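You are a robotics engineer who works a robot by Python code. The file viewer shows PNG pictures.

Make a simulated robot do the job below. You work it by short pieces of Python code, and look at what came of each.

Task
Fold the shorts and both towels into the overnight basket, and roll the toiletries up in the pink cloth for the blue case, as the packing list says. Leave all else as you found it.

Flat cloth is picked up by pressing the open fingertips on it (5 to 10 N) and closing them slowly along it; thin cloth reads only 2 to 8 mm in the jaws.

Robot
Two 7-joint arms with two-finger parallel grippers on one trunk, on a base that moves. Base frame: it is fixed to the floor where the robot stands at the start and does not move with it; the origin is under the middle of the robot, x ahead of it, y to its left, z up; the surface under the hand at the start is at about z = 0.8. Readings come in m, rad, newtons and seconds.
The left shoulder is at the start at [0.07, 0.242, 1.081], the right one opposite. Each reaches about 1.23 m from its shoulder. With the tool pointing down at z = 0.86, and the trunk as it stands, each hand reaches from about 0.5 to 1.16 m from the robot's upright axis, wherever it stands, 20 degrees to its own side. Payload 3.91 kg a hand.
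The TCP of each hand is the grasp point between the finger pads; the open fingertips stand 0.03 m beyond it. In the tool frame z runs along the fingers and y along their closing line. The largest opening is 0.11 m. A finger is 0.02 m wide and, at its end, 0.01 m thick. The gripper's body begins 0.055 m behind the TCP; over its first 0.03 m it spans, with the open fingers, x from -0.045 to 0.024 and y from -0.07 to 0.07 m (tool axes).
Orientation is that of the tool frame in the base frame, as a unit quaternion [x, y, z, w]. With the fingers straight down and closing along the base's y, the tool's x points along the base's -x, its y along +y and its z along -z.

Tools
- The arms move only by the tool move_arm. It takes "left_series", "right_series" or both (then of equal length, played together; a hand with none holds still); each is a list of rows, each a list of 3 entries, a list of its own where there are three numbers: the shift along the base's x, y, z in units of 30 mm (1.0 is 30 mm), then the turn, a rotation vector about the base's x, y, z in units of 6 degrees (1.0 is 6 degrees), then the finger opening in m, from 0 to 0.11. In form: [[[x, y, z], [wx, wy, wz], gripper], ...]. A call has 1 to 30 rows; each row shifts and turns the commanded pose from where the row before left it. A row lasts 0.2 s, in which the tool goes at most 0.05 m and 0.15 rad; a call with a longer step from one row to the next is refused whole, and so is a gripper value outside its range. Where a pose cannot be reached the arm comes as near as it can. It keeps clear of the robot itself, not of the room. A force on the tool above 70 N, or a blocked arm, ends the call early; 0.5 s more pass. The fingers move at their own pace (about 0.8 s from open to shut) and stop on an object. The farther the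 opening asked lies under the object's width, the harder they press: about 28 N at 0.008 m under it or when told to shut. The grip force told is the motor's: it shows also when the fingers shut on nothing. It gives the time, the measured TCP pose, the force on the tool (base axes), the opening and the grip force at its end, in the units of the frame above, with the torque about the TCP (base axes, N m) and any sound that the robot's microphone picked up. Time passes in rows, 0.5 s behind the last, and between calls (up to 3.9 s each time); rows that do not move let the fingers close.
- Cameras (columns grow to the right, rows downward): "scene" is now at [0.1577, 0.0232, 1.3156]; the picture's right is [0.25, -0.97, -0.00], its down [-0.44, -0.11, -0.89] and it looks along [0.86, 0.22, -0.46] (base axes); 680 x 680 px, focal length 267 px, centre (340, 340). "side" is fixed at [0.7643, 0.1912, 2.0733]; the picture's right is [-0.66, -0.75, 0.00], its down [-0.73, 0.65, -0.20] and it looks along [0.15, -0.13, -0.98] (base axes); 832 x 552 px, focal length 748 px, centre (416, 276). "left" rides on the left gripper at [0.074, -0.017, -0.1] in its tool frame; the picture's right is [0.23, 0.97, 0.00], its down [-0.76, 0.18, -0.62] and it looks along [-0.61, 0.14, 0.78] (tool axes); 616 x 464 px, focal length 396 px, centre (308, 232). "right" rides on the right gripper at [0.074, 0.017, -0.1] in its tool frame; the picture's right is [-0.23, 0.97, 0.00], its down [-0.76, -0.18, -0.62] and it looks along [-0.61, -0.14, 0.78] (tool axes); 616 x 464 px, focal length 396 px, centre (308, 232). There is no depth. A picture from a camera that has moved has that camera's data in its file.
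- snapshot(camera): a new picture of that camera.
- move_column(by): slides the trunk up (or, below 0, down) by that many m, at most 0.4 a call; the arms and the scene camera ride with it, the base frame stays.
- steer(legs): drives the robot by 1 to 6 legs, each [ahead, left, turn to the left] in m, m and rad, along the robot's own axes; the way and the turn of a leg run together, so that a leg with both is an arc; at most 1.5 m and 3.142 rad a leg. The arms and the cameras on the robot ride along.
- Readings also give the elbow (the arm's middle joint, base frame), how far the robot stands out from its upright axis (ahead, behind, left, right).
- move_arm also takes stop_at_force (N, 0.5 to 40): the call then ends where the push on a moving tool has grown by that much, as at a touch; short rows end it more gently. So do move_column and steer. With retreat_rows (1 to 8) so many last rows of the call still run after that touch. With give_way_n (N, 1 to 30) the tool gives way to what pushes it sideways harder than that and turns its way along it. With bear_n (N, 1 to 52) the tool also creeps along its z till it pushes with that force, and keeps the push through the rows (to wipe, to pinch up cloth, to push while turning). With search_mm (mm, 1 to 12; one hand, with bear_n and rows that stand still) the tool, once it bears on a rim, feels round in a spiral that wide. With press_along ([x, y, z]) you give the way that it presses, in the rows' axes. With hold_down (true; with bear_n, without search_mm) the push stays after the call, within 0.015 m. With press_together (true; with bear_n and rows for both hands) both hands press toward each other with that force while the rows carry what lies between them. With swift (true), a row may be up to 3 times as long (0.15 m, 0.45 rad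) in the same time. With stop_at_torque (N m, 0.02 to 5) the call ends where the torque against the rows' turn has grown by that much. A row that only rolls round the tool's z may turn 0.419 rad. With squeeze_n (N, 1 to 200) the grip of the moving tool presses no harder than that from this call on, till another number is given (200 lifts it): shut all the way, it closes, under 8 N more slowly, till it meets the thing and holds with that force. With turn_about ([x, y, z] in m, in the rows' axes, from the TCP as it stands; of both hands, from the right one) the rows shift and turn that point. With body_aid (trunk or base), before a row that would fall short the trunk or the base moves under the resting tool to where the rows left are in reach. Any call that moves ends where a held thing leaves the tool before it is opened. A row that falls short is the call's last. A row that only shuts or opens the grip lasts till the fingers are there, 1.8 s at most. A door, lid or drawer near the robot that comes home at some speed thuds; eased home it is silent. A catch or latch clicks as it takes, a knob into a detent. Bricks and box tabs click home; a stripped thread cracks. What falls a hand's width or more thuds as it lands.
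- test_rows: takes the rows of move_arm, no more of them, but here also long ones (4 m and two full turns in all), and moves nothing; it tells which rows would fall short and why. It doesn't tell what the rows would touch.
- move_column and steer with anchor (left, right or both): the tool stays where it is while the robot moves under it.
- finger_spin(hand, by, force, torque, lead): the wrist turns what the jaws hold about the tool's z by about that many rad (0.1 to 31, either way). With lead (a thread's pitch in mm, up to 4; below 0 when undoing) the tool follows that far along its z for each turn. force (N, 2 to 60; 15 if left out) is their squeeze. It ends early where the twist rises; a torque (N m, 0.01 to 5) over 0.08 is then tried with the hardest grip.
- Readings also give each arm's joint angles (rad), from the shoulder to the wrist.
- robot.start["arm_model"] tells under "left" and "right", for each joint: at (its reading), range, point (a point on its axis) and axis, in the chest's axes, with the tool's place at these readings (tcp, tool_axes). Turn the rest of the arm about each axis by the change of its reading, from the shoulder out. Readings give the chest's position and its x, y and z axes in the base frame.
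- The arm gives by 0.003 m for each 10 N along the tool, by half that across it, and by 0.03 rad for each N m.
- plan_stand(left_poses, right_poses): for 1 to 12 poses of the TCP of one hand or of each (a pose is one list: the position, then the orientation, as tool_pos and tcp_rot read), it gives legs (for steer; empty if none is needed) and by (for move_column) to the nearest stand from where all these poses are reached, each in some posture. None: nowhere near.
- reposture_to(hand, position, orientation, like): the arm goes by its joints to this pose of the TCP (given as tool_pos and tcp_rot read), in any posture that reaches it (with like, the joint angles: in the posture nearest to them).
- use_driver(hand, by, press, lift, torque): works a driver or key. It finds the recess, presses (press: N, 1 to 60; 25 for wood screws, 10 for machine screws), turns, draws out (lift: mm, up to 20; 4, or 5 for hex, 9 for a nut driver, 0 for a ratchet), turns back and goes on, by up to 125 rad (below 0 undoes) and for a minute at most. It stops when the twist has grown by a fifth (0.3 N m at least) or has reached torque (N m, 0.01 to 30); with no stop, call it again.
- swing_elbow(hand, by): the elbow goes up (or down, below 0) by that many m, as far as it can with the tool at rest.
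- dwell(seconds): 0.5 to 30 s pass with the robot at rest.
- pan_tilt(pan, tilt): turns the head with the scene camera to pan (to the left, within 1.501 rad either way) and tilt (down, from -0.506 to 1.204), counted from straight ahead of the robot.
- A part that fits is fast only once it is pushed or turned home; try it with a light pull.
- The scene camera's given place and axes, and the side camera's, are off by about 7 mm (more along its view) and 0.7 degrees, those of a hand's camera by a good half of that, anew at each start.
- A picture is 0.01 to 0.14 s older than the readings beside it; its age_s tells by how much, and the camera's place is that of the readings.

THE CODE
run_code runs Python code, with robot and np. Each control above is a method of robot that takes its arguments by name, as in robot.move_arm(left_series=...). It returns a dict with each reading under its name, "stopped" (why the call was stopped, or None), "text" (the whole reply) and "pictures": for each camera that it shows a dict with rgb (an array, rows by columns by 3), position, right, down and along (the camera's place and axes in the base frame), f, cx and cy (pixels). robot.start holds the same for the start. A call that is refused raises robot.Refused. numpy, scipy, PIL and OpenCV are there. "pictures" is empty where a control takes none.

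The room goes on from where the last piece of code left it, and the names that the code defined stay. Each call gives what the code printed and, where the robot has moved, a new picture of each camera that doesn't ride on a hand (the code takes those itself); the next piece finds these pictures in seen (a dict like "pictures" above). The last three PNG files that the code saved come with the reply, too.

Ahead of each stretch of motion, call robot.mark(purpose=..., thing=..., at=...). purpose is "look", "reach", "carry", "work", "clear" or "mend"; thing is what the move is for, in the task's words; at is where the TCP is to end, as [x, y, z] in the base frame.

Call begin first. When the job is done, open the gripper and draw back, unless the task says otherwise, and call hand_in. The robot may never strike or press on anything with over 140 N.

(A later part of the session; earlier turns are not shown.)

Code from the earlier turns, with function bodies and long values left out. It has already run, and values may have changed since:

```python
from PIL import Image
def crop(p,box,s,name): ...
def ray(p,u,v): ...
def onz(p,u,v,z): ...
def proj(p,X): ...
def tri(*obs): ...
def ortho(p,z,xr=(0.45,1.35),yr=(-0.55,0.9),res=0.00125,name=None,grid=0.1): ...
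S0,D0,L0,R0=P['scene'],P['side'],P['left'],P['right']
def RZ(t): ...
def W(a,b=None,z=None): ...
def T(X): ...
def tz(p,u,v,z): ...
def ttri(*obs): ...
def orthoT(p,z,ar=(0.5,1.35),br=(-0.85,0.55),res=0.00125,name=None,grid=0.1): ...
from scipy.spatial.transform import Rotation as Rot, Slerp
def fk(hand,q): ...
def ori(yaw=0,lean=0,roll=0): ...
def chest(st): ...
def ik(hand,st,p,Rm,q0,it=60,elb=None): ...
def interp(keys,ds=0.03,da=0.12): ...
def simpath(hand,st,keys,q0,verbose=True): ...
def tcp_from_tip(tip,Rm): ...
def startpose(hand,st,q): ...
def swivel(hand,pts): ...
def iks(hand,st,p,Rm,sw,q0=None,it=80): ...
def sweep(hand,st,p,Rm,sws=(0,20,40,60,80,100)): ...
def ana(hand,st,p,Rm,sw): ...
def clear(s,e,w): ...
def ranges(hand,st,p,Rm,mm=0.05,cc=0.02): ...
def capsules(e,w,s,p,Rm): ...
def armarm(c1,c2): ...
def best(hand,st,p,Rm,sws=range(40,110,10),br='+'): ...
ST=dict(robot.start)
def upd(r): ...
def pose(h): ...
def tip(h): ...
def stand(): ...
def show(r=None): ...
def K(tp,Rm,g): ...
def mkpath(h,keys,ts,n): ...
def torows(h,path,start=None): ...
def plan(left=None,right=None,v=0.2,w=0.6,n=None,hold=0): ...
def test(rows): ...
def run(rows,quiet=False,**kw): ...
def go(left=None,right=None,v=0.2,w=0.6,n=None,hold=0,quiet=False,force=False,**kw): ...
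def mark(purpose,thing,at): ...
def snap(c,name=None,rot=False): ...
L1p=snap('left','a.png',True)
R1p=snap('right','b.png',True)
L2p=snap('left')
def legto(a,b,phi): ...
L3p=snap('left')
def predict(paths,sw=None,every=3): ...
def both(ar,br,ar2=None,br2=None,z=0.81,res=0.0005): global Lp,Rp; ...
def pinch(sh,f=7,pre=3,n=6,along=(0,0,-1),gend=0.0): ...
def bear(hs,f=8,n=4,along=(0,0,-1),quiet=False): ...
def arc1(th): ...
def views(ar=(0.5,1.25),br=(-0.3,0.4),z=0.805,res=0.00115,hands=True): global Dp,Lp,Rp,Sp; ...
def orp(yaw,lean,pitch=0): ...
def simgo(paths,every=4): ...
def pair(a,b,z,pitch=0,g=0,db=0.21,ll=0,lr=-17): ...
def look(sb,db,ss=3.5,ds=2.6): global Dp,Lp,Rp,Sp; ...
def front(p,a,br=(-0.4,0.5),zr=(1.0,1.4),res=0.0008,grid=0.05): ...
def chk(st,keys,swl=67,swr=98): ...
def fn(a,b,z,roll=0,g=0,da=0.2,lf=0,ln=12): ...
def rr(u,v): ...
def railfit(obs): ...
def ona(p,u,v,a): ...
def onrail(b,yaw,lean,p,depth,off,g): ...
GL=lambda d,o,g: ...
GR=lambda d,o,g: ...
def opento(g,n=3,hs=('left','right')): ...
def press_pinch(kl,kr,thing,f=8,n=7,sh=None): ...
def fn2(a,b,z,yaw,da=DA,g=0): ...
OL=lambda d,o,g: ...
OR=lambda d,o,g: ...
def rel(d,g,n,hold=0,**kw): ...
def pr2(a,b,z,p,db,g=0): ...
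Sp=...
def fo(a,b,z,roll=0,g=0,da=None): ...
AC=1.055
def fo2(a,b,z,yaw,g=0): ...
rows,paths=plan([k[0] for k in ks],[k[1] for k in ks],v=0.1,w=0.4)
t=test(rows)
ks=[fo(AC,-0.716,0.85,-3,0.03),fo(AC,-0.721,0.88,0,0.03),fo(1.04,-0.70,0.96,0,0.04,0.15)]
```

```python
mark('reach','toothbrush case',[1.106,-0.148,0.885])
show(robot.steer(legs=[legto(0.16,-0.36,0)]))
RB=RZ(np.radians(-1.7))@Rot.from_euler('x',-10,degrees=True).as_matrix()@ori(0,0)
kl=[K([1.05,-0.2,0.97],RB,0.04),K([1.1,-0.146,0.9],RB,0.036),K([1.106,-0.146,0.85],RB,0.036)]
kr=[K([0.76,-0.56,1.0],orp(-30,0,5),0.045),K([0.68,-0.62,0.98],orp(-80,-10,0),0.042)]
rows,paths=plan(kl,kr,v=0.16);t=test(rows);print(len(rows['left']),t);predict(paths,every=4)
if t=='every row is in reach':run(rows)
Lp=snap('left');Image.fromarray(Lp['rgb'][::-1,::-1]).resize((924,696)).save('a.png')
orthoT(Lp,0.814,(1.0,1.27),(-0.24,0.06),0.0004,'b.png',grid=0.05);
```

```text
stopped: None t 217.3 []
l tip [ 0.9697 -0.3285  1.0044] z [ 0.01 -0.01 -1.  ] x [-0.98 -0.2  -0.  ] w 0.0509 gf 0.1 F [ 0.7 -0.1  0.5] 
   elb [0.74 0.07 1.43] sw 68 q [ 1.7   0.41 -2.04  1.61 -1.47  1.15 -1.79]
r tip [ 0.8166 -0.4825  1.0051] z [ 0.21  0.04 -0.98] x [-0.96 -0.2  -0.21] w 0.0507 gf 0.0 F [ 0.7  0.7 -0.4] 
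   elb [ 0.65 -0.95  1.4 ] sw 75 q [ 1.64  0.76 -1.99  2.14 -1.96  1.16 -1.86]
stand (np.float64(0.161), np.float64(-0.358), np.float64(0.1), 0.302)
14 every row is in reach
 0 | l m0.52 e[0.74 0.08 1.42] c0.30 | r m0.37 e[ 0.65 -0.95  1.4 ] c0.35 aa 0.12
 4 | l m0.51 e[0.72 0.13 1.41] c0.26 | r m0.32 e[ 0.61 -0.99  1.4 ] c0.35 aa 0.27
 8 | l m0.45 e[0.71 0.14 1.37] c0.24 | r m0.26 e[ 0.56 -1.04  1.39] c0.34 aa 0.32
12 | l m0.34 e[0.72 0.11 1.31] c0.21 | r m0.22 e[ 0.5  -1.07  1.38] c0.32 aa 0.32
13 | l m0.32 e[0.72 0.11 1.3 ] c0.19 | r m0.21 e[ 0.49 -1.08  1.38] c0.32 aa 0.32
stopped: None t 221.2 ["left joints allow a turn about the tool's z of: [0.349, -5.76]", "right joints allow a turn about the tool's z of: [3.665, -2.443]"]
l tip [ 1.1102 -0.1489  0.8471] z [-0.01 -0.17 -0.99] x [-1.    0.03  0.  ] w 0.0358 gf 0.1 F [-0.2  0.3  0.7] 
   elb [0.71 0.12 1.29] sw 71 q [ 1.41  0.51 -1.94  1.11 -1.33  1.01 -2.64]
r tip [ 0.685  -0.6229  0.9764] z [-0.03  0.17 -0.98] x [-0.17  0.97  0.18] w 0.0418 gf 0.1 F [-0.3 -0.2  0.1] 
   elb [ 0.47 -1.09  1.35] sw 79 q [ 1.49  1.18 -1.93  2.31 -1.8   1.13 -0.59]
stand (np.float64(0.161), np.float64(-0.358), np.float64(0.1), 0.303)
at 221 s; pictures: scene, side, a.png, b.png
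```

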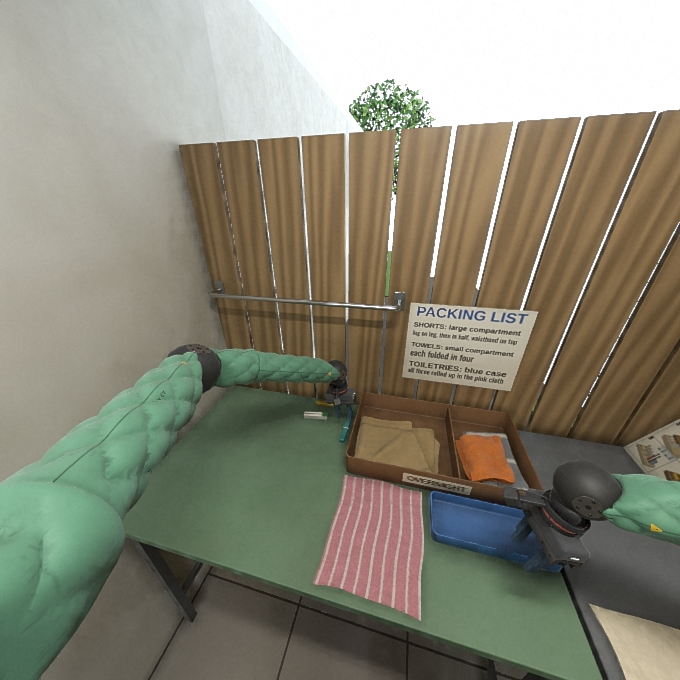

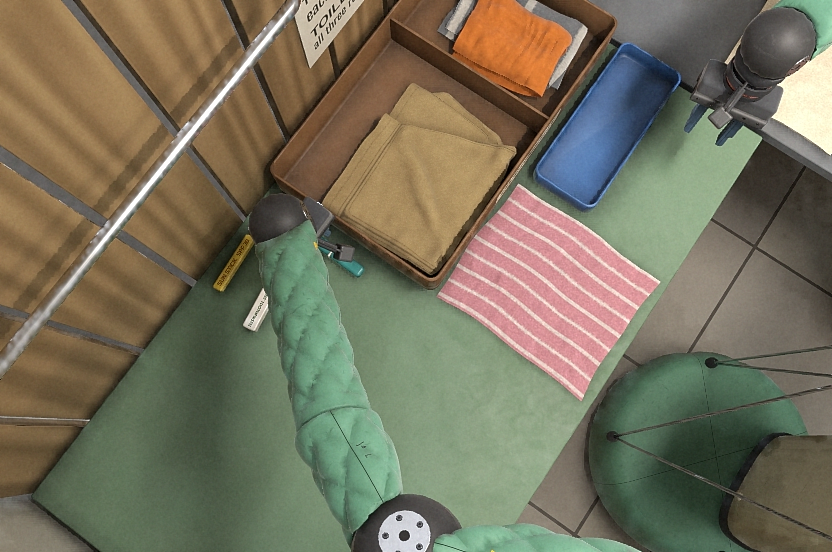

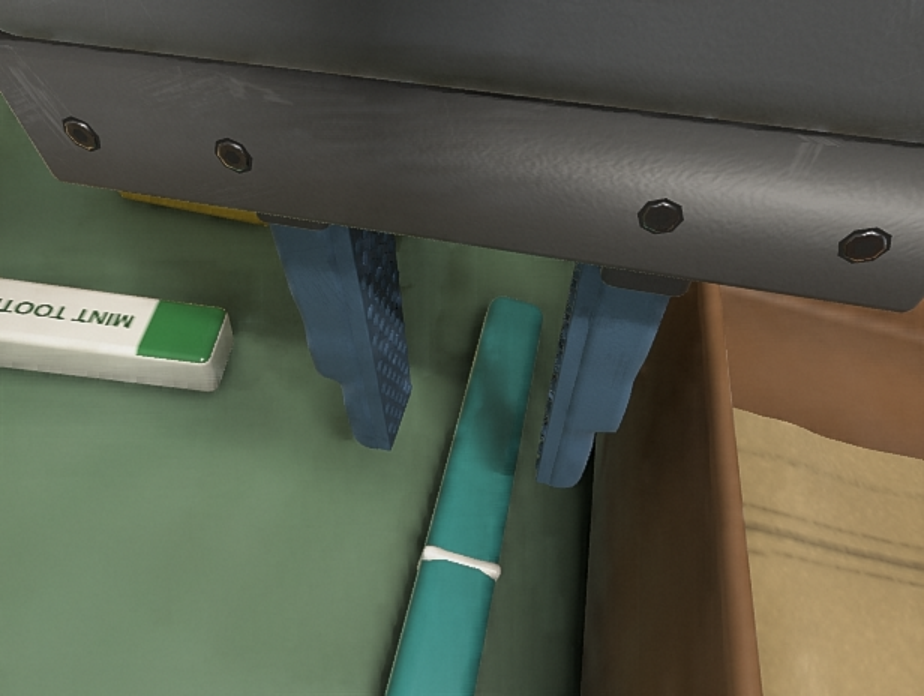

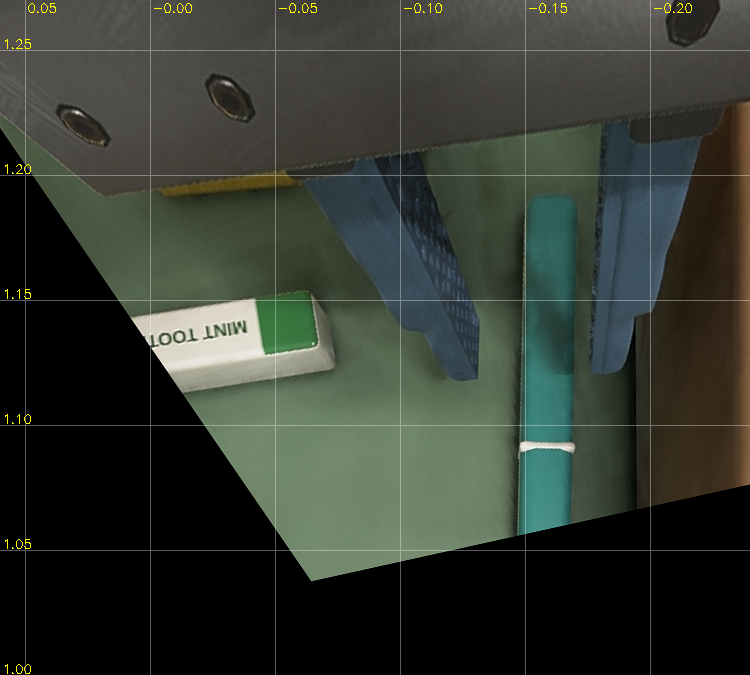

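```python
RB=RZ(np.radians(-1.2))@Rot.from_euler('x',-10,degrees=True).as_matrix()@ori(0,0)
mark('reach','toothbrush case',[1.109,-0.151,0.836])
r=go([K([1.109,-0.1545,0.825],RB,0.036),K([1.109,-0.156,0.8075],RB,0.036)],None,v=0.05,stop_at_force=5)
def grip(h,f,n=6): return run({h:[[[0,0,0],[0,0,0],0.0]]*n},squeeze_n=f)
grip('left',7,5)
Lp=snap('left');Image.fromarray(Lp['rgb'][::-1,::-1]).resize((924,696)).save('a.png')
```

```text
stopped: None t 223.2 ["left joints allow a turn about the tool's z of: [0.349, -5.934]"]
l tip [ 1.1094 -0.156   0.8075] z [-0.01 -0.17 -0.98] x [-1.    0.02  0.  ] w 0.0358 gf 0.1 F [-0.3  0.3  0.8] 
   elb [0.71 0.1  1.27] sw 72 q [ 1.36  0.48 -1.93  1.05 -1.34  0.98 -2.65]
r tip [ 0.685 -0.623  0.976] z [-0.03  0.17 -0.98] x [-0.17  0.97  0.18] w 0.0418 gf 0.0 F [-0.3 -0.2 -0.1] 
   elb [ 0.47 -1.09  1.35] sw 79 q [ 1.49  1.18 -1.93  2.31 -1.8   1.13 -0.59]
stand (np.float64(0.161), np.float64(-0.358), np.float64(0.1), 0.303)
stopped: None t 225.4 ["left joints allow a turn about the tool's z of: [0.349, -5.934]"]
l tip [ 1.1086 -0.1568  0.808 ] z [-0.   -0.18 -0.98] x [-1.    0.02 -0.  ] w 0.0226 gf 6.7 F [-0.4  0.1  3. ] 
   elb [0.71 0.1  1.27] sw 72 q [ 1.36  0.48 -1.93  1.06 -1.34  0.98 -2.65]
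r tip [ 0.6849 -0.6231  0.976 ] z [-0.03  0.17 -0.98] x [-0.17  0.97  0.18] w 0.0418 gf 0.1 F [-0.3 -0.2 -0.2] 
   elb [ 0.47 -1.09  1.35] sw 79 q [ 1.49  1.18 -1.93  2.31 -1.8   1.13 -0.59]
stand (np.float64(0.161), np.float64(-0.358), np.float64(0.1), 0.303)
at 225 s; pictures: scene, side, a.png
```

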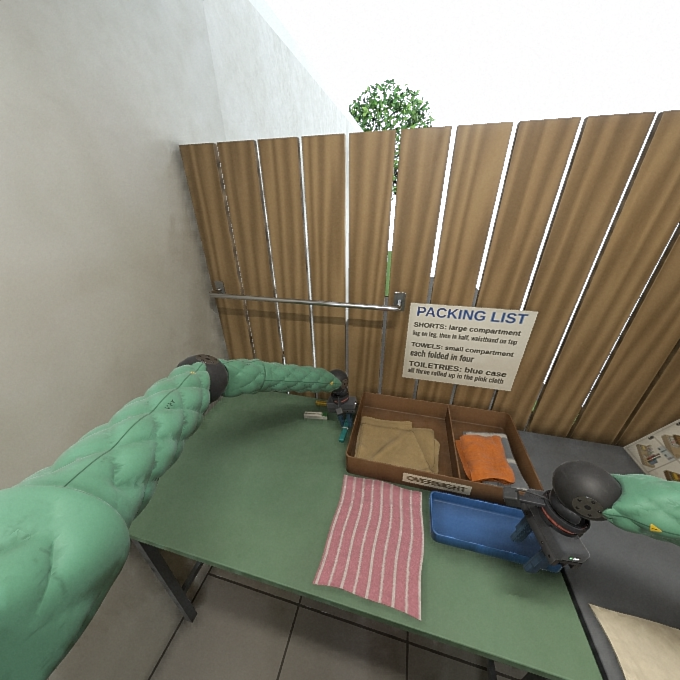

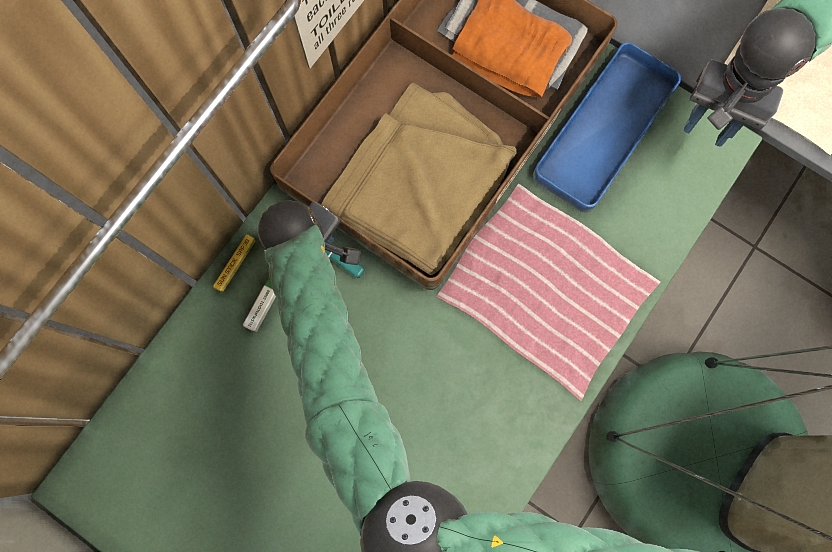

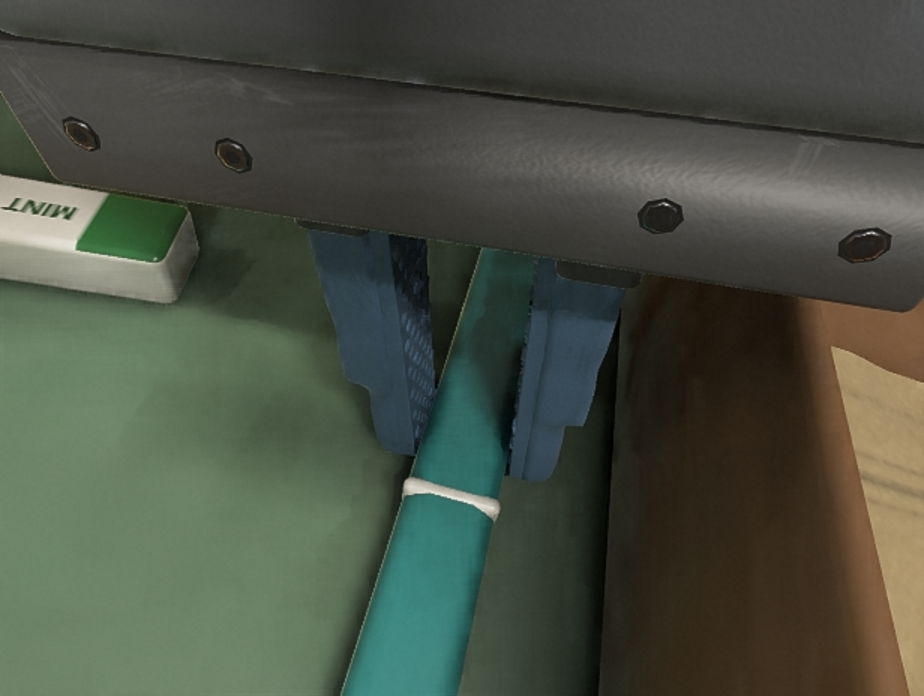

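```python
BCEN=-0.322
RP=RZ(np.radians(90))@Rot.from_euler('x',-10,degrees=True).as_matrix()@ori(0,0)
mark('carry','toothbrush case',[0.713,BCEN,0.86])
go([K([1.106,-0.152,0.84],RB,0)],None,v=0.07,quiet=True)
Lp=snap('left');Image.fromarray(Lp['rgb'][::-1,::-1]).resize((924,696)).save('a.png');print(ST['left_gripper_width'],ST['left_finger_force'])
if ST['left_gripper_width']>0.018:
    R2=RZ(np.radians(15))@RB;R3=RZ(np.radians(60))@RB
    go([K([1.02,-0.125,0.905],RB,0),K([0.86,-0.16,0.915],RZ(np.radians(35))@RB,0),K([0.745,-0.28,0.88],RZ(np.radians(80))@RB,0),K([0.718,BCEN,0.835],RP,0)],None,v=0.17)
    Lp=snap('left');Image.fromarray(Lp['rgb'][::-1,::-1]).resize((924,696)).save('a.png')
    views(ar=(0.55,0.93),br=(-0.52,-0.14),res=0.00065,hands=False)
```

```text
0.0224 6.4
stopped: None t 230.6 ["left joints allow a turn about the tool's z of: [3.491, -3.665]"]
l tip [ 0.7173 -0.322   0.8344] z [ 0.17 -0.01 -0.99] x [ 0.   -1.    0.01] w 0.0224 gf 6.8 F [1.1 0.9 0.2] 
   elb [0.69 0.14 1.25] sw 82 q [ 1.31  0.56 -2.    2.1  -2.26  1.24  0.17]
r tip [ 0.6848 -0.623   0.9761] z [-0.03  0.17 -0.98] x [-0.17  0.97  0.18] w 0.0418 gf 0.1 F [-0.  -0.1  0.1] 
   elb [ 0.47 -1.09  1.35] sw 80 q [ 1.5   1.18 -1.92  2.31 -1.79  1.13 -0.59]
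stand (np.float64(0.161), np.float64(-0.358), np.float64(0.1), 0.301)
at 231 s; pictures: scene, side, a.png, b.png
```

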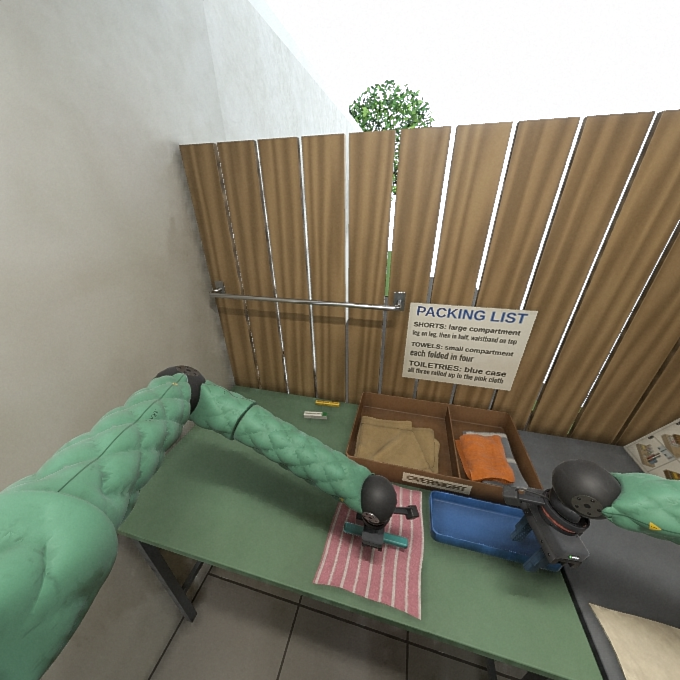

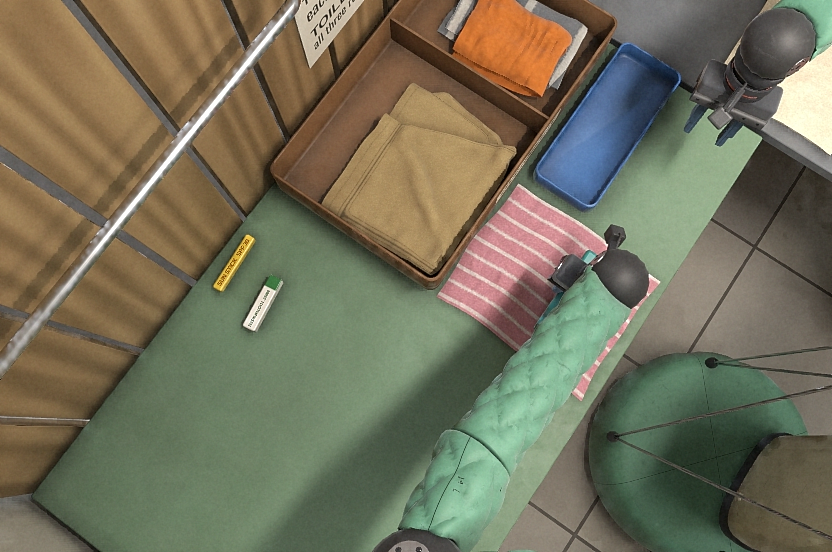

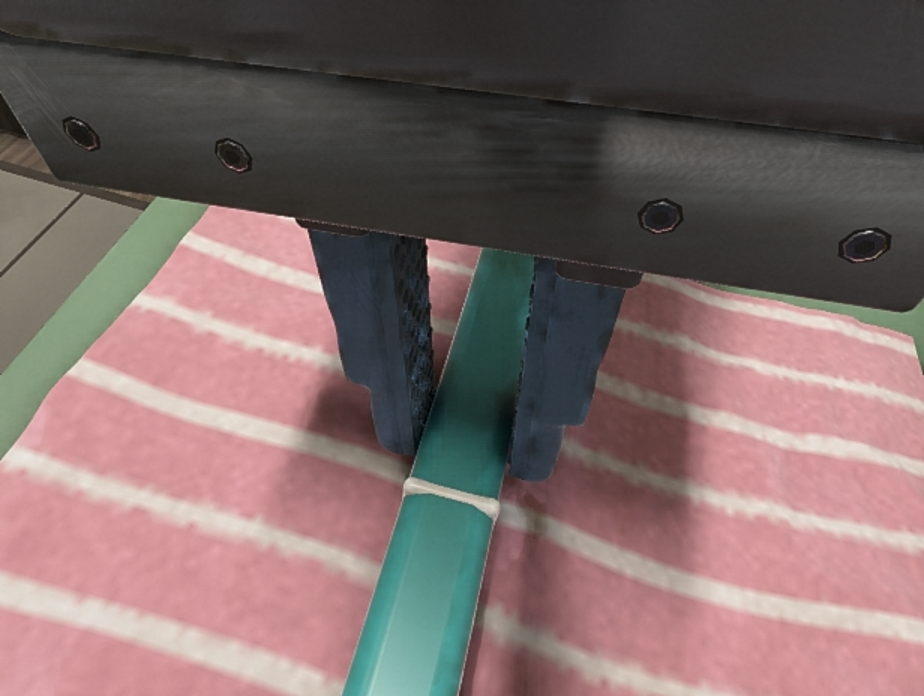

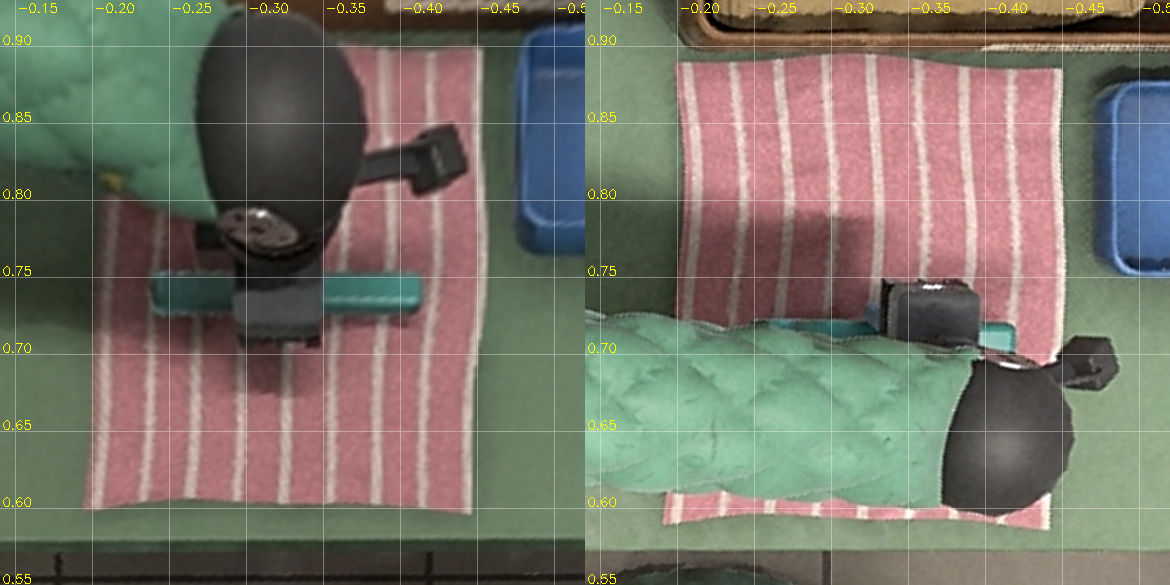

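```python
print(tip('left'),tip('right'),stand())
```

```text
[ 0.71730638 -0.32196676  0.83442726] [ 0.68478573 -0.62299885  0.97607319] (np.float64(0.161), np.float64(-0.358), np.float64(0.1), 0.301)
at 231 s; pictures: none, as the robot has not moved
```

```python
show()
views(ar=(0.55,1.27),br=(-0.8,0.1),z=0.805,res=0.0012)
crop(Sp,(100,150,680,680),1.7,'c.png')
```

```text
l tip [ 0.7173 -0.322   0.8344] z [ 0.17 -0.01 -0.99] x [ 0.   -1.    0.01] w 0.0224 gf 6.8 F [1.1 0.9 0.2] 
   elb [0.69 0.14 1.25] sw 82 q [ 1.31  0.56 -2.    2.1  -2.26  1.24  0.17]
r tip [ 0.6848 -0.623   0.9761] z [-0.03  0.17 -0.98] x [-0.17  0.97  0.18] w 0.0418 gf 0.1 F [-0.  -0.1  0.1] 
   elb [ 0.47 -1.09  1.35] sw 80 q [ 1.5   1.18 -1.92  2.31 -1.79  1.13 -0.59]
stand (np.float64(0.161), np.float64(-0.358), np.float64(0.1), 0.301)
at 231 s; pictures: b.png, a.png, c.png
```

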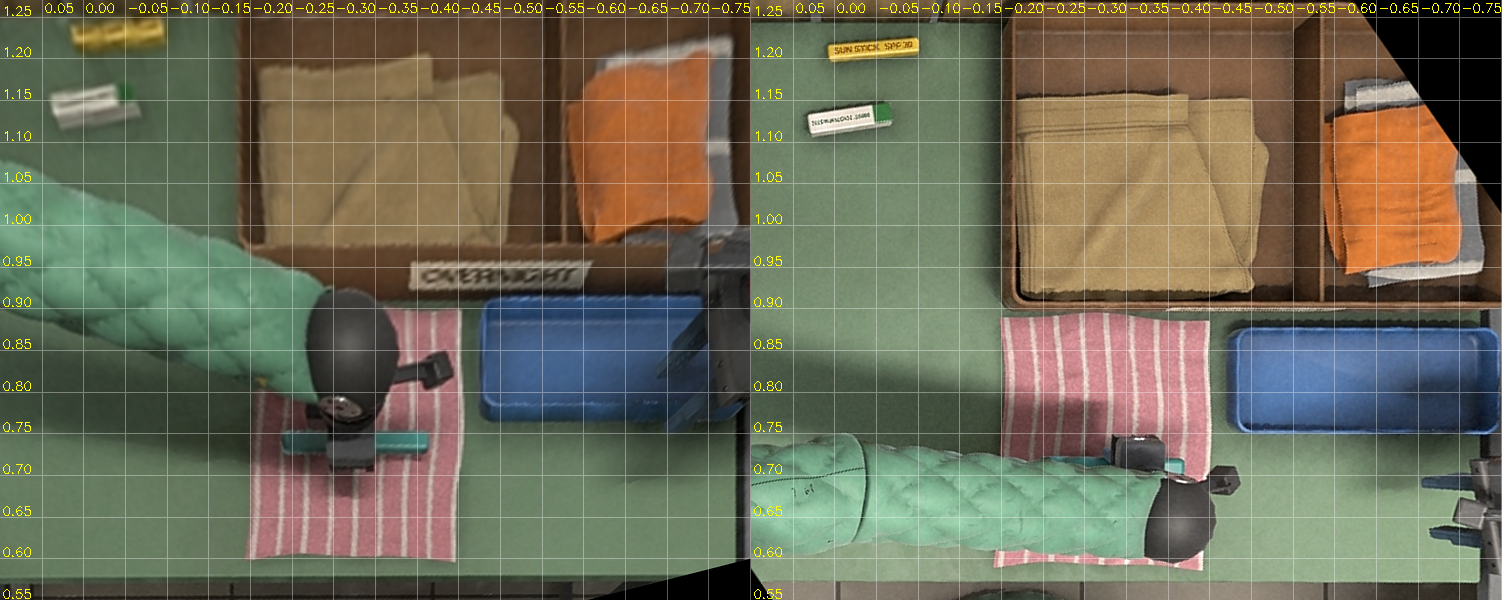

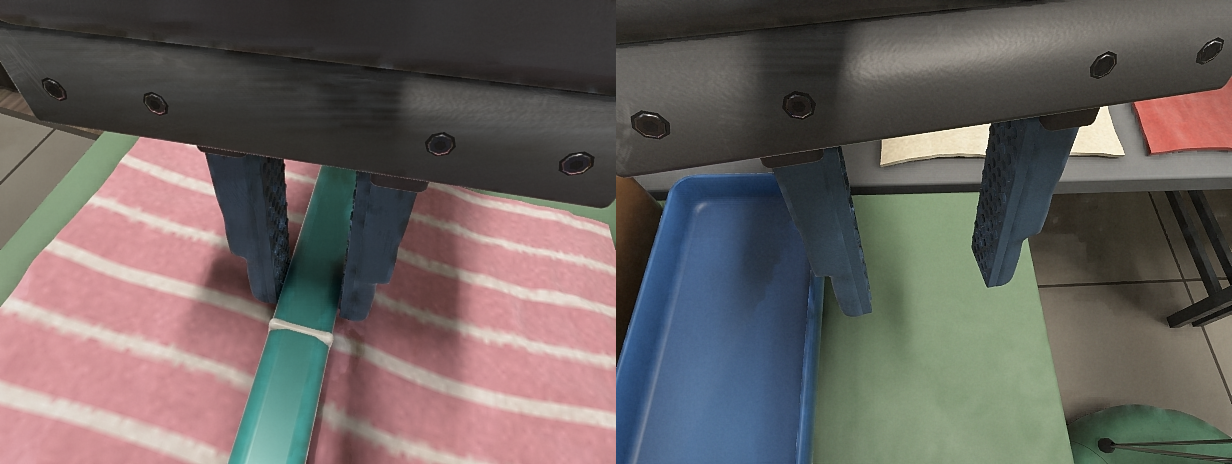

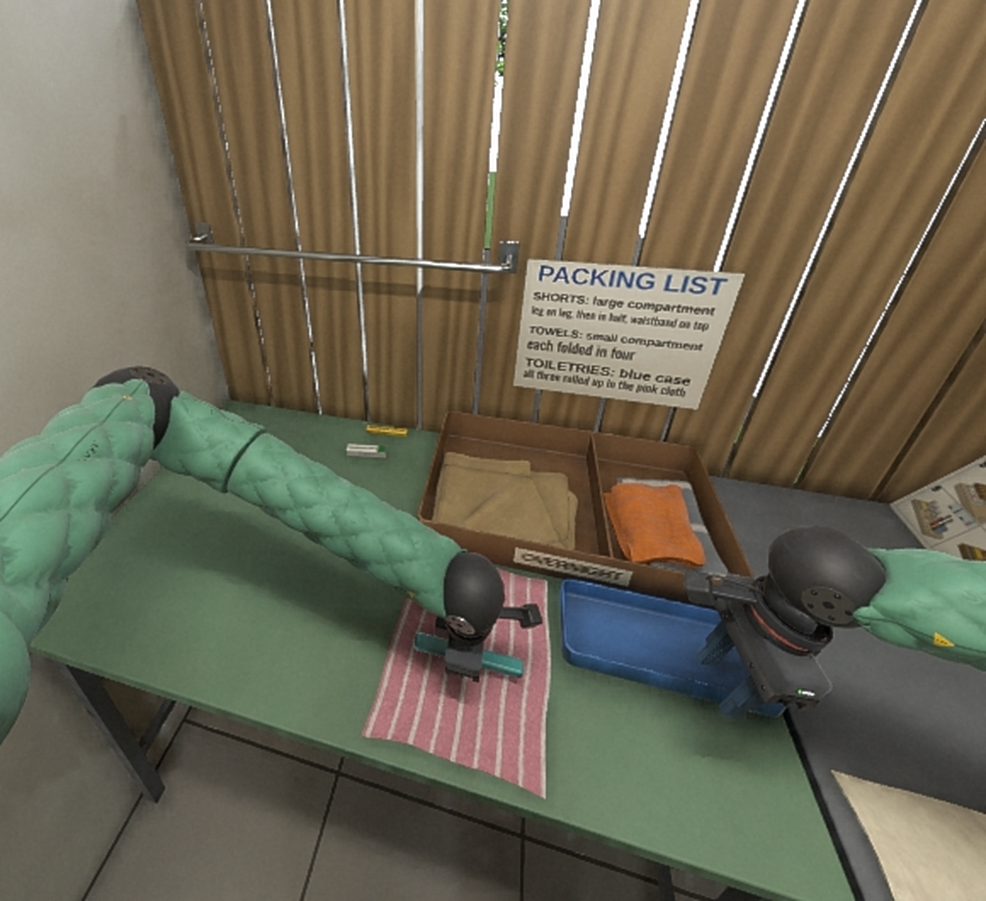

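```python
mark('carry','toothbrush',[0.718,-0.322,0.84])
r=go([K([0.718,-0.322,0.8105],RP,0.0)],None,v=0.04,stop_at_force=4)
Lp=snap('left','a.png',rot=True)
```

```text
stopped: None t 232.2 ["left joints allow a turn about the tool's z of: [3.491, -3.665]"]
l tip [ 0.719  -0.3221  0.8112] z [ 0.18 -0.   -0.98] x [ 0. -1.  0.] w 0.0224 gf 6.5 F [0.9 1.  0.2] 
   elb [0.68 0.14 1.23] sw 82 q [ 1.28  0.56 -2.01  2.06 -2.3   1.22  0.17]
r tip [ 0.6848 -0.6232  0.976 ] z [-0.03  0.17 -0.98] x [-0.17  0.97  0.18] w 0.0418 gf 0.0 F [0.  0.1 0.4] 
   elb [ 0.47 -1.09  1.35] sw 79 q [ 1.5   1.18 -1.92  2.31 -1.79  1.13 -0.6 ]
stand (np.float64(0.161), np.float64(-0.358), np.float64(0.1), 0.301)
at 232 s; pictures: scene, side, a.png
```

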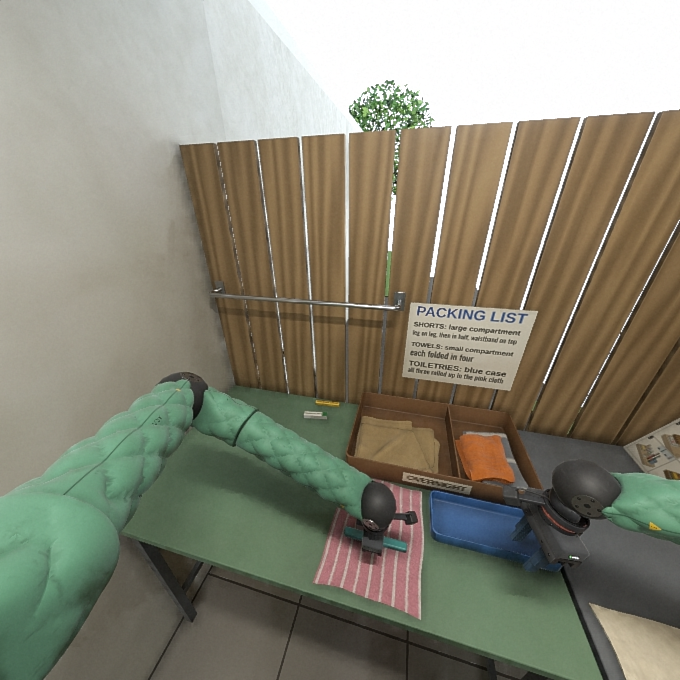

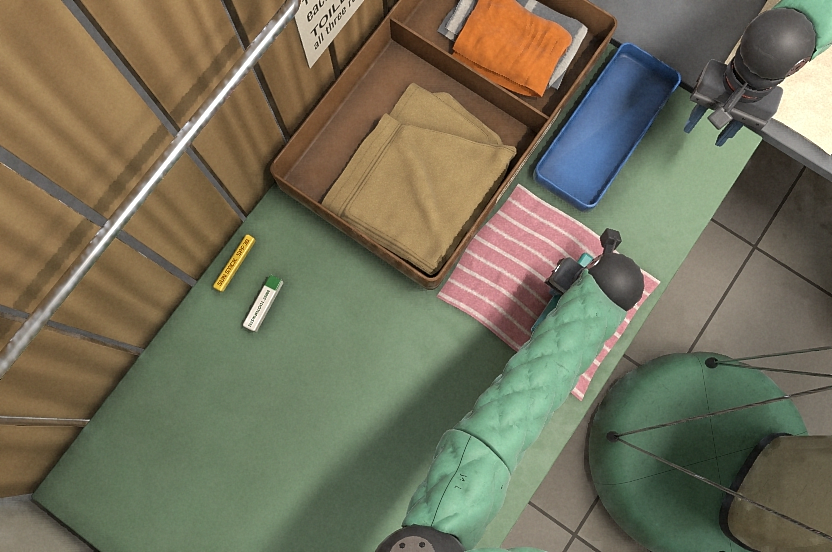

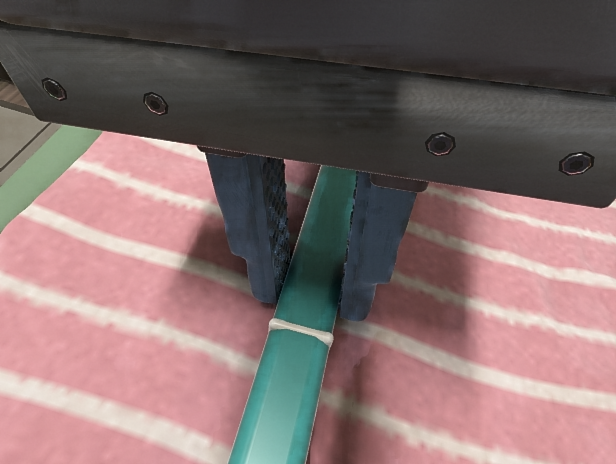

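```python
Dp=snap('side');crop(Dp,(190,215,310,350),6,'c.png')
RT=orp(8,0,8)
ks=[K([0.716,-0.322,0.86],RP,0.045),K([0.80,-0.22,0.93],orp(62,0,10),0.07),K([1.02,-0.07,0.92],orp(18,0,9),0.11),K([1.128,-0.014,0.848],RT,0.11)]
rows,paths=plan(ks,None,v=0.25,w=0.65);print(len(rows['left']),test(rows));predict(paths)
```

```text
17 every row is in reach
 0 | l m0.43 e[0.69 0.14 1.25] c0.18 | r m0.22 e[ 0.47 -1.09  1.35] c0.32 aa 0.17
 3 | l m0.37 e[0.68 0.18 1.28] c0.21 | r m0.22 e[ 0.47 -1.09  1.35] c0.32 aa 0.17
 6 | l m0.45 e[0.63 0.25 1.3 ] c0.14 | r m0.22 e[ 0.47 -1.09  1.35] c0.32 aa 0.26
 9 | l m0.69 e[0.62 0.26 1.3 ] c0.12 | r m0.22 e[ 0.47 -1.09  1.35] c0.32 aa 0.32
12 | l m0.84 e[0.63 0.24 1.29] c0.14 | r m0.22 e[ 0.47 -1.09  1.35] c0.32 aa 0.32
15 | l m0.61 e[0.66 0.19 1.26] c0.19 | r m0.22 e[ 0.47 -1.09  1.35] c0.32 aa 0.32
16 | l m0.52 e[0.67 0.18 1.25] c0.19 | r m0.22 e[ 0.47 -1.09  1.35] c0.32 aa 0.32
at 232 s; pictures: scene, side, c.png
```

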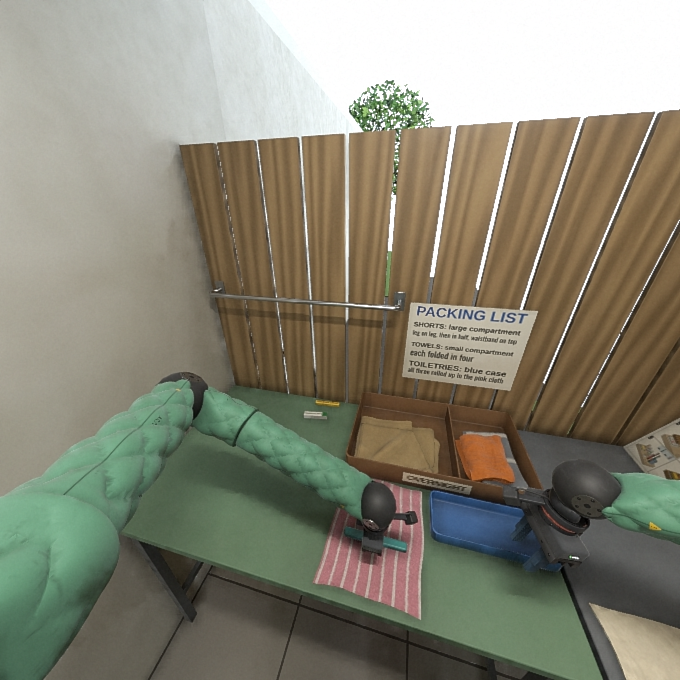

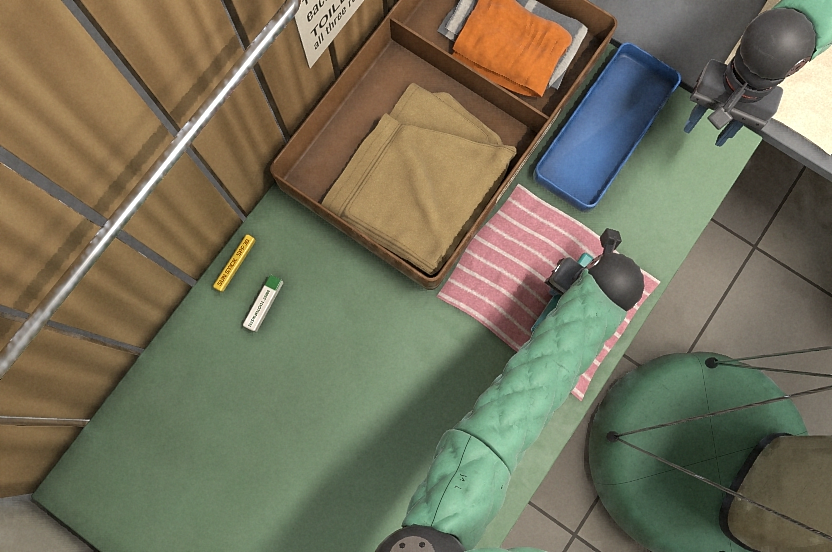

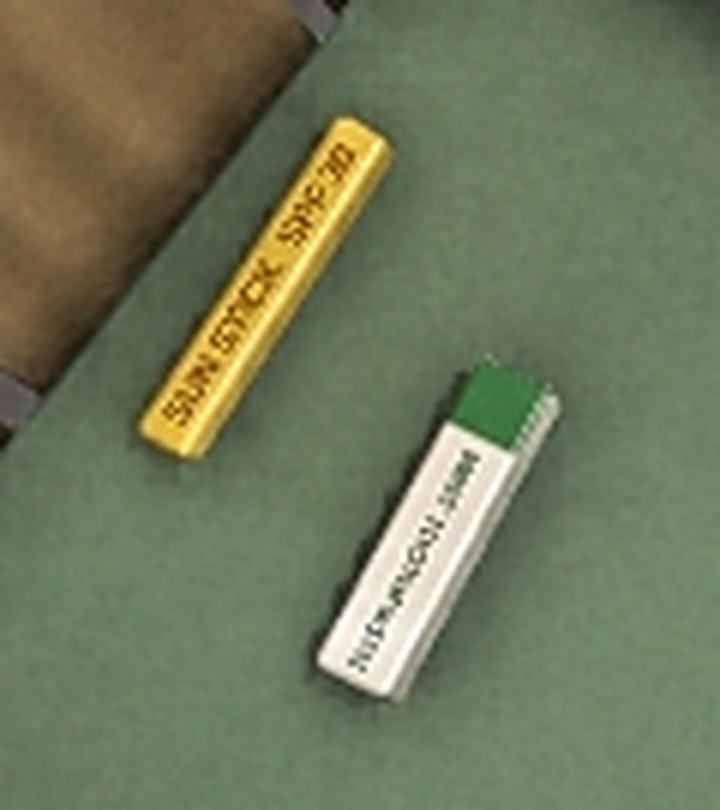

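```python
mark('carry','toothbrush',[0.713,-0.322,0.839])
run({'left':[[[0,0,-0.05],[0,0,0],0.0],[[0,0,0],[0,0,0],0.0]]},quiet=True);print(T(ST['left_wrist_force']),tip('left'))
mark('clear','toothbrush',[0.712,-0.322,0.89])
opento(0.036,3,('left',))
mark('reach','toothpaste',[1.124,-0.014,0.878])
r=go(ks,None,v=0.25,w=0.65)
Lp=snap('left','a.png',rot=True)
views(ar=(0.55,1.27),br=(-0.5,0.1),z=0.815,res=0.001,hands=False)
```

```text
[0.84021185 0.92953969 0.2       ] [ 0.71889935 -0.32211537  0.80966701]
stopped: None t 237.7 ["left joints allow a turn about the tool's z of: [0.524, -5.585]"]
l tip [ 1.1286 -0.0138  0.8483] z [ 0.14 -0.   -0.99] x [-0.98 -0.14 -0.14] w 0.1101 gf 0.0 F [0.7 0.9 0.6] 
   elb [0.69 0.17 1.32] sw 67 q [ 1.46  0.62 -2.03  1.14 -1.51  0.93 -2.45]
r tip [ 0.6845 -0.6229  0.9763] z [-0.03  0.17 -0.98] x [-0.17  0.97  0.18] w 0.0418 gf 0.1 F [-0.5 -0.2  0.4] 
   elb [ 0.47 -1.09  1.35] sw 80 q [ 1.5   1.18 -1.92  2.31 -1.8   1.13 -0.6 ]
stand (np.float64(0.161), np.float64(-0.358), np.float64(0.1), 0.302)
at 238 s; pictures: scene, side, a.png, b.png
```

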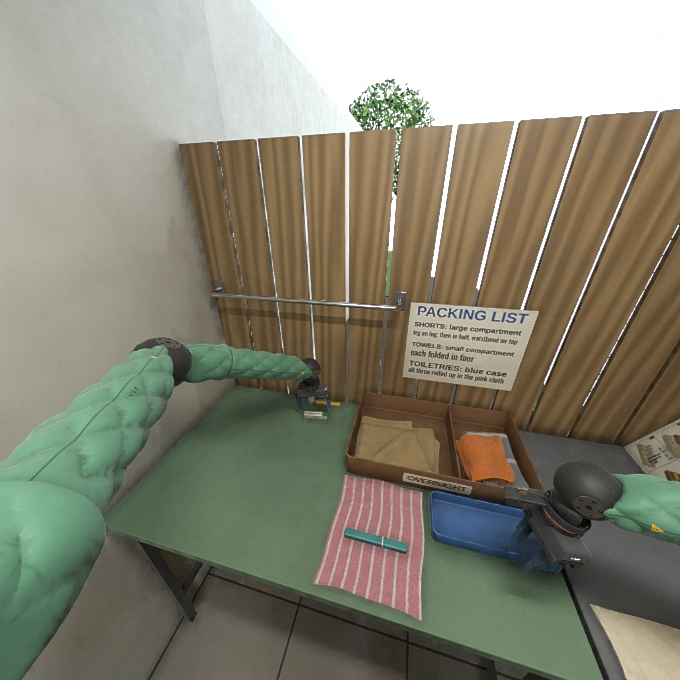

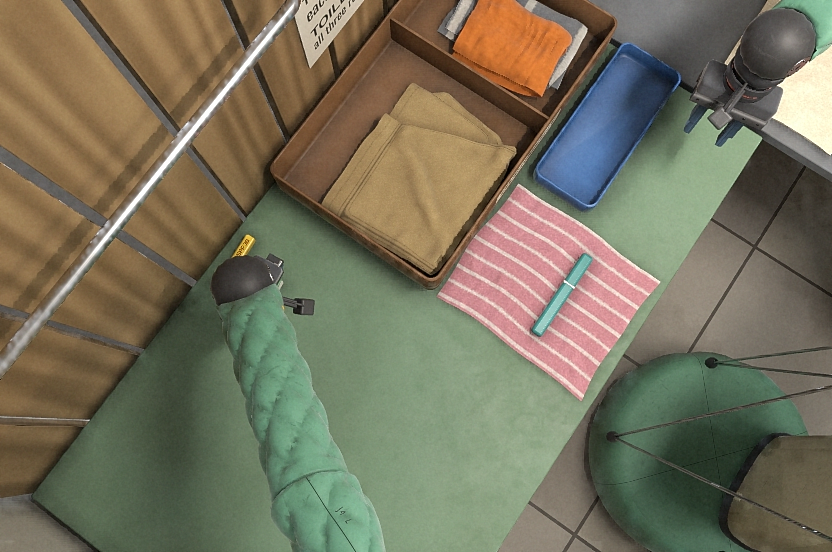

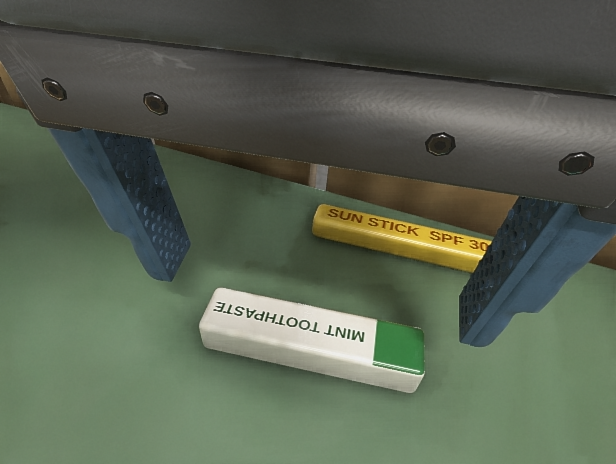

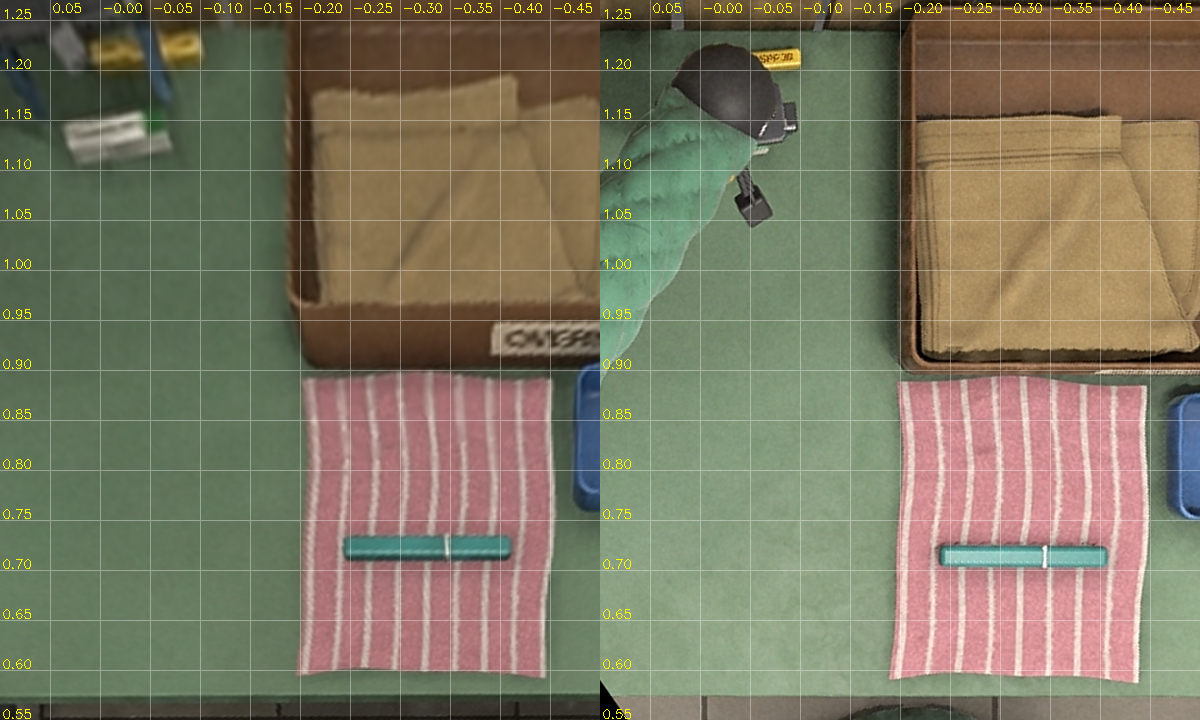

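```python
Image.fromarray(Lp['rgb'][::-1,::-1]).crop((130,180,520,420)).resize((1560,960),Image.LANCZOS).save('c.png')
for nm,(u,v),z in [('far-left top',(215,288),0.822),('near-left top',(199,326),0.822),('far-right top',(423,329),0.822),('near-right top',(425,376),0.822),('near-left bot',(205,347),0.802),('near-right bot',(415,393),0.802),('sun left top far',(318,205),0.818),('sun left top near',(312,222),0.818),('sun left bot',(314,235),0.802),('sun r top near',(480,254),0.818),('sun r bot',(472,273),0.802)]:
    print(nm,tz(Lp,*rr(u,v),z))
p,Rm=pose('left')
for sx in(1,-1):
  for sy in(1,-1):
    q=tip('left')+Rm@np.array([0.01*sx,0.055*sy,0]);uv=proj(Lp,W(q));print(sx,sy,q.round(4),(615-uv[0]).round(0),(463-uv[1]).round(0))
```

```text
far-left top [1.1336 0.0313 0.822 ]
near-left top [1.1135 0.0273 0.822 ]
far-right top [ 1.1491 -0.0616  0.822 ]
near-right top [ 1.1278 -0.0656  0.822 ]
near-left bot [1.1149 0.0281 0.802 ]
near-right bot [ 1.1302 -0.0661  0.802 ]
sun left top far [1.2129 0.0092 0.818 ]
sun left top near [1.1976 0.0073 0.818 ]
sun left bot [1.2039 0.0073 0.802 ]
sun r top near [ 1.2106 -0.0836  0.818 ]
sun r bot [ 1.2114 -0.0847  0.802 ]
1 1 [1.1114 0.0393 0.8456] 160.0 286.0
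1 -1 [ 1.1261 -0.0697  0.8482] 456.0 349.0
-1 1 [1.131  0.042  0.8484] 182.0 245.0
-1 -1 [ 1.1457 -0.0669  0.851 ] 456.0 299.0
at 238 s; pictures: c.png
```

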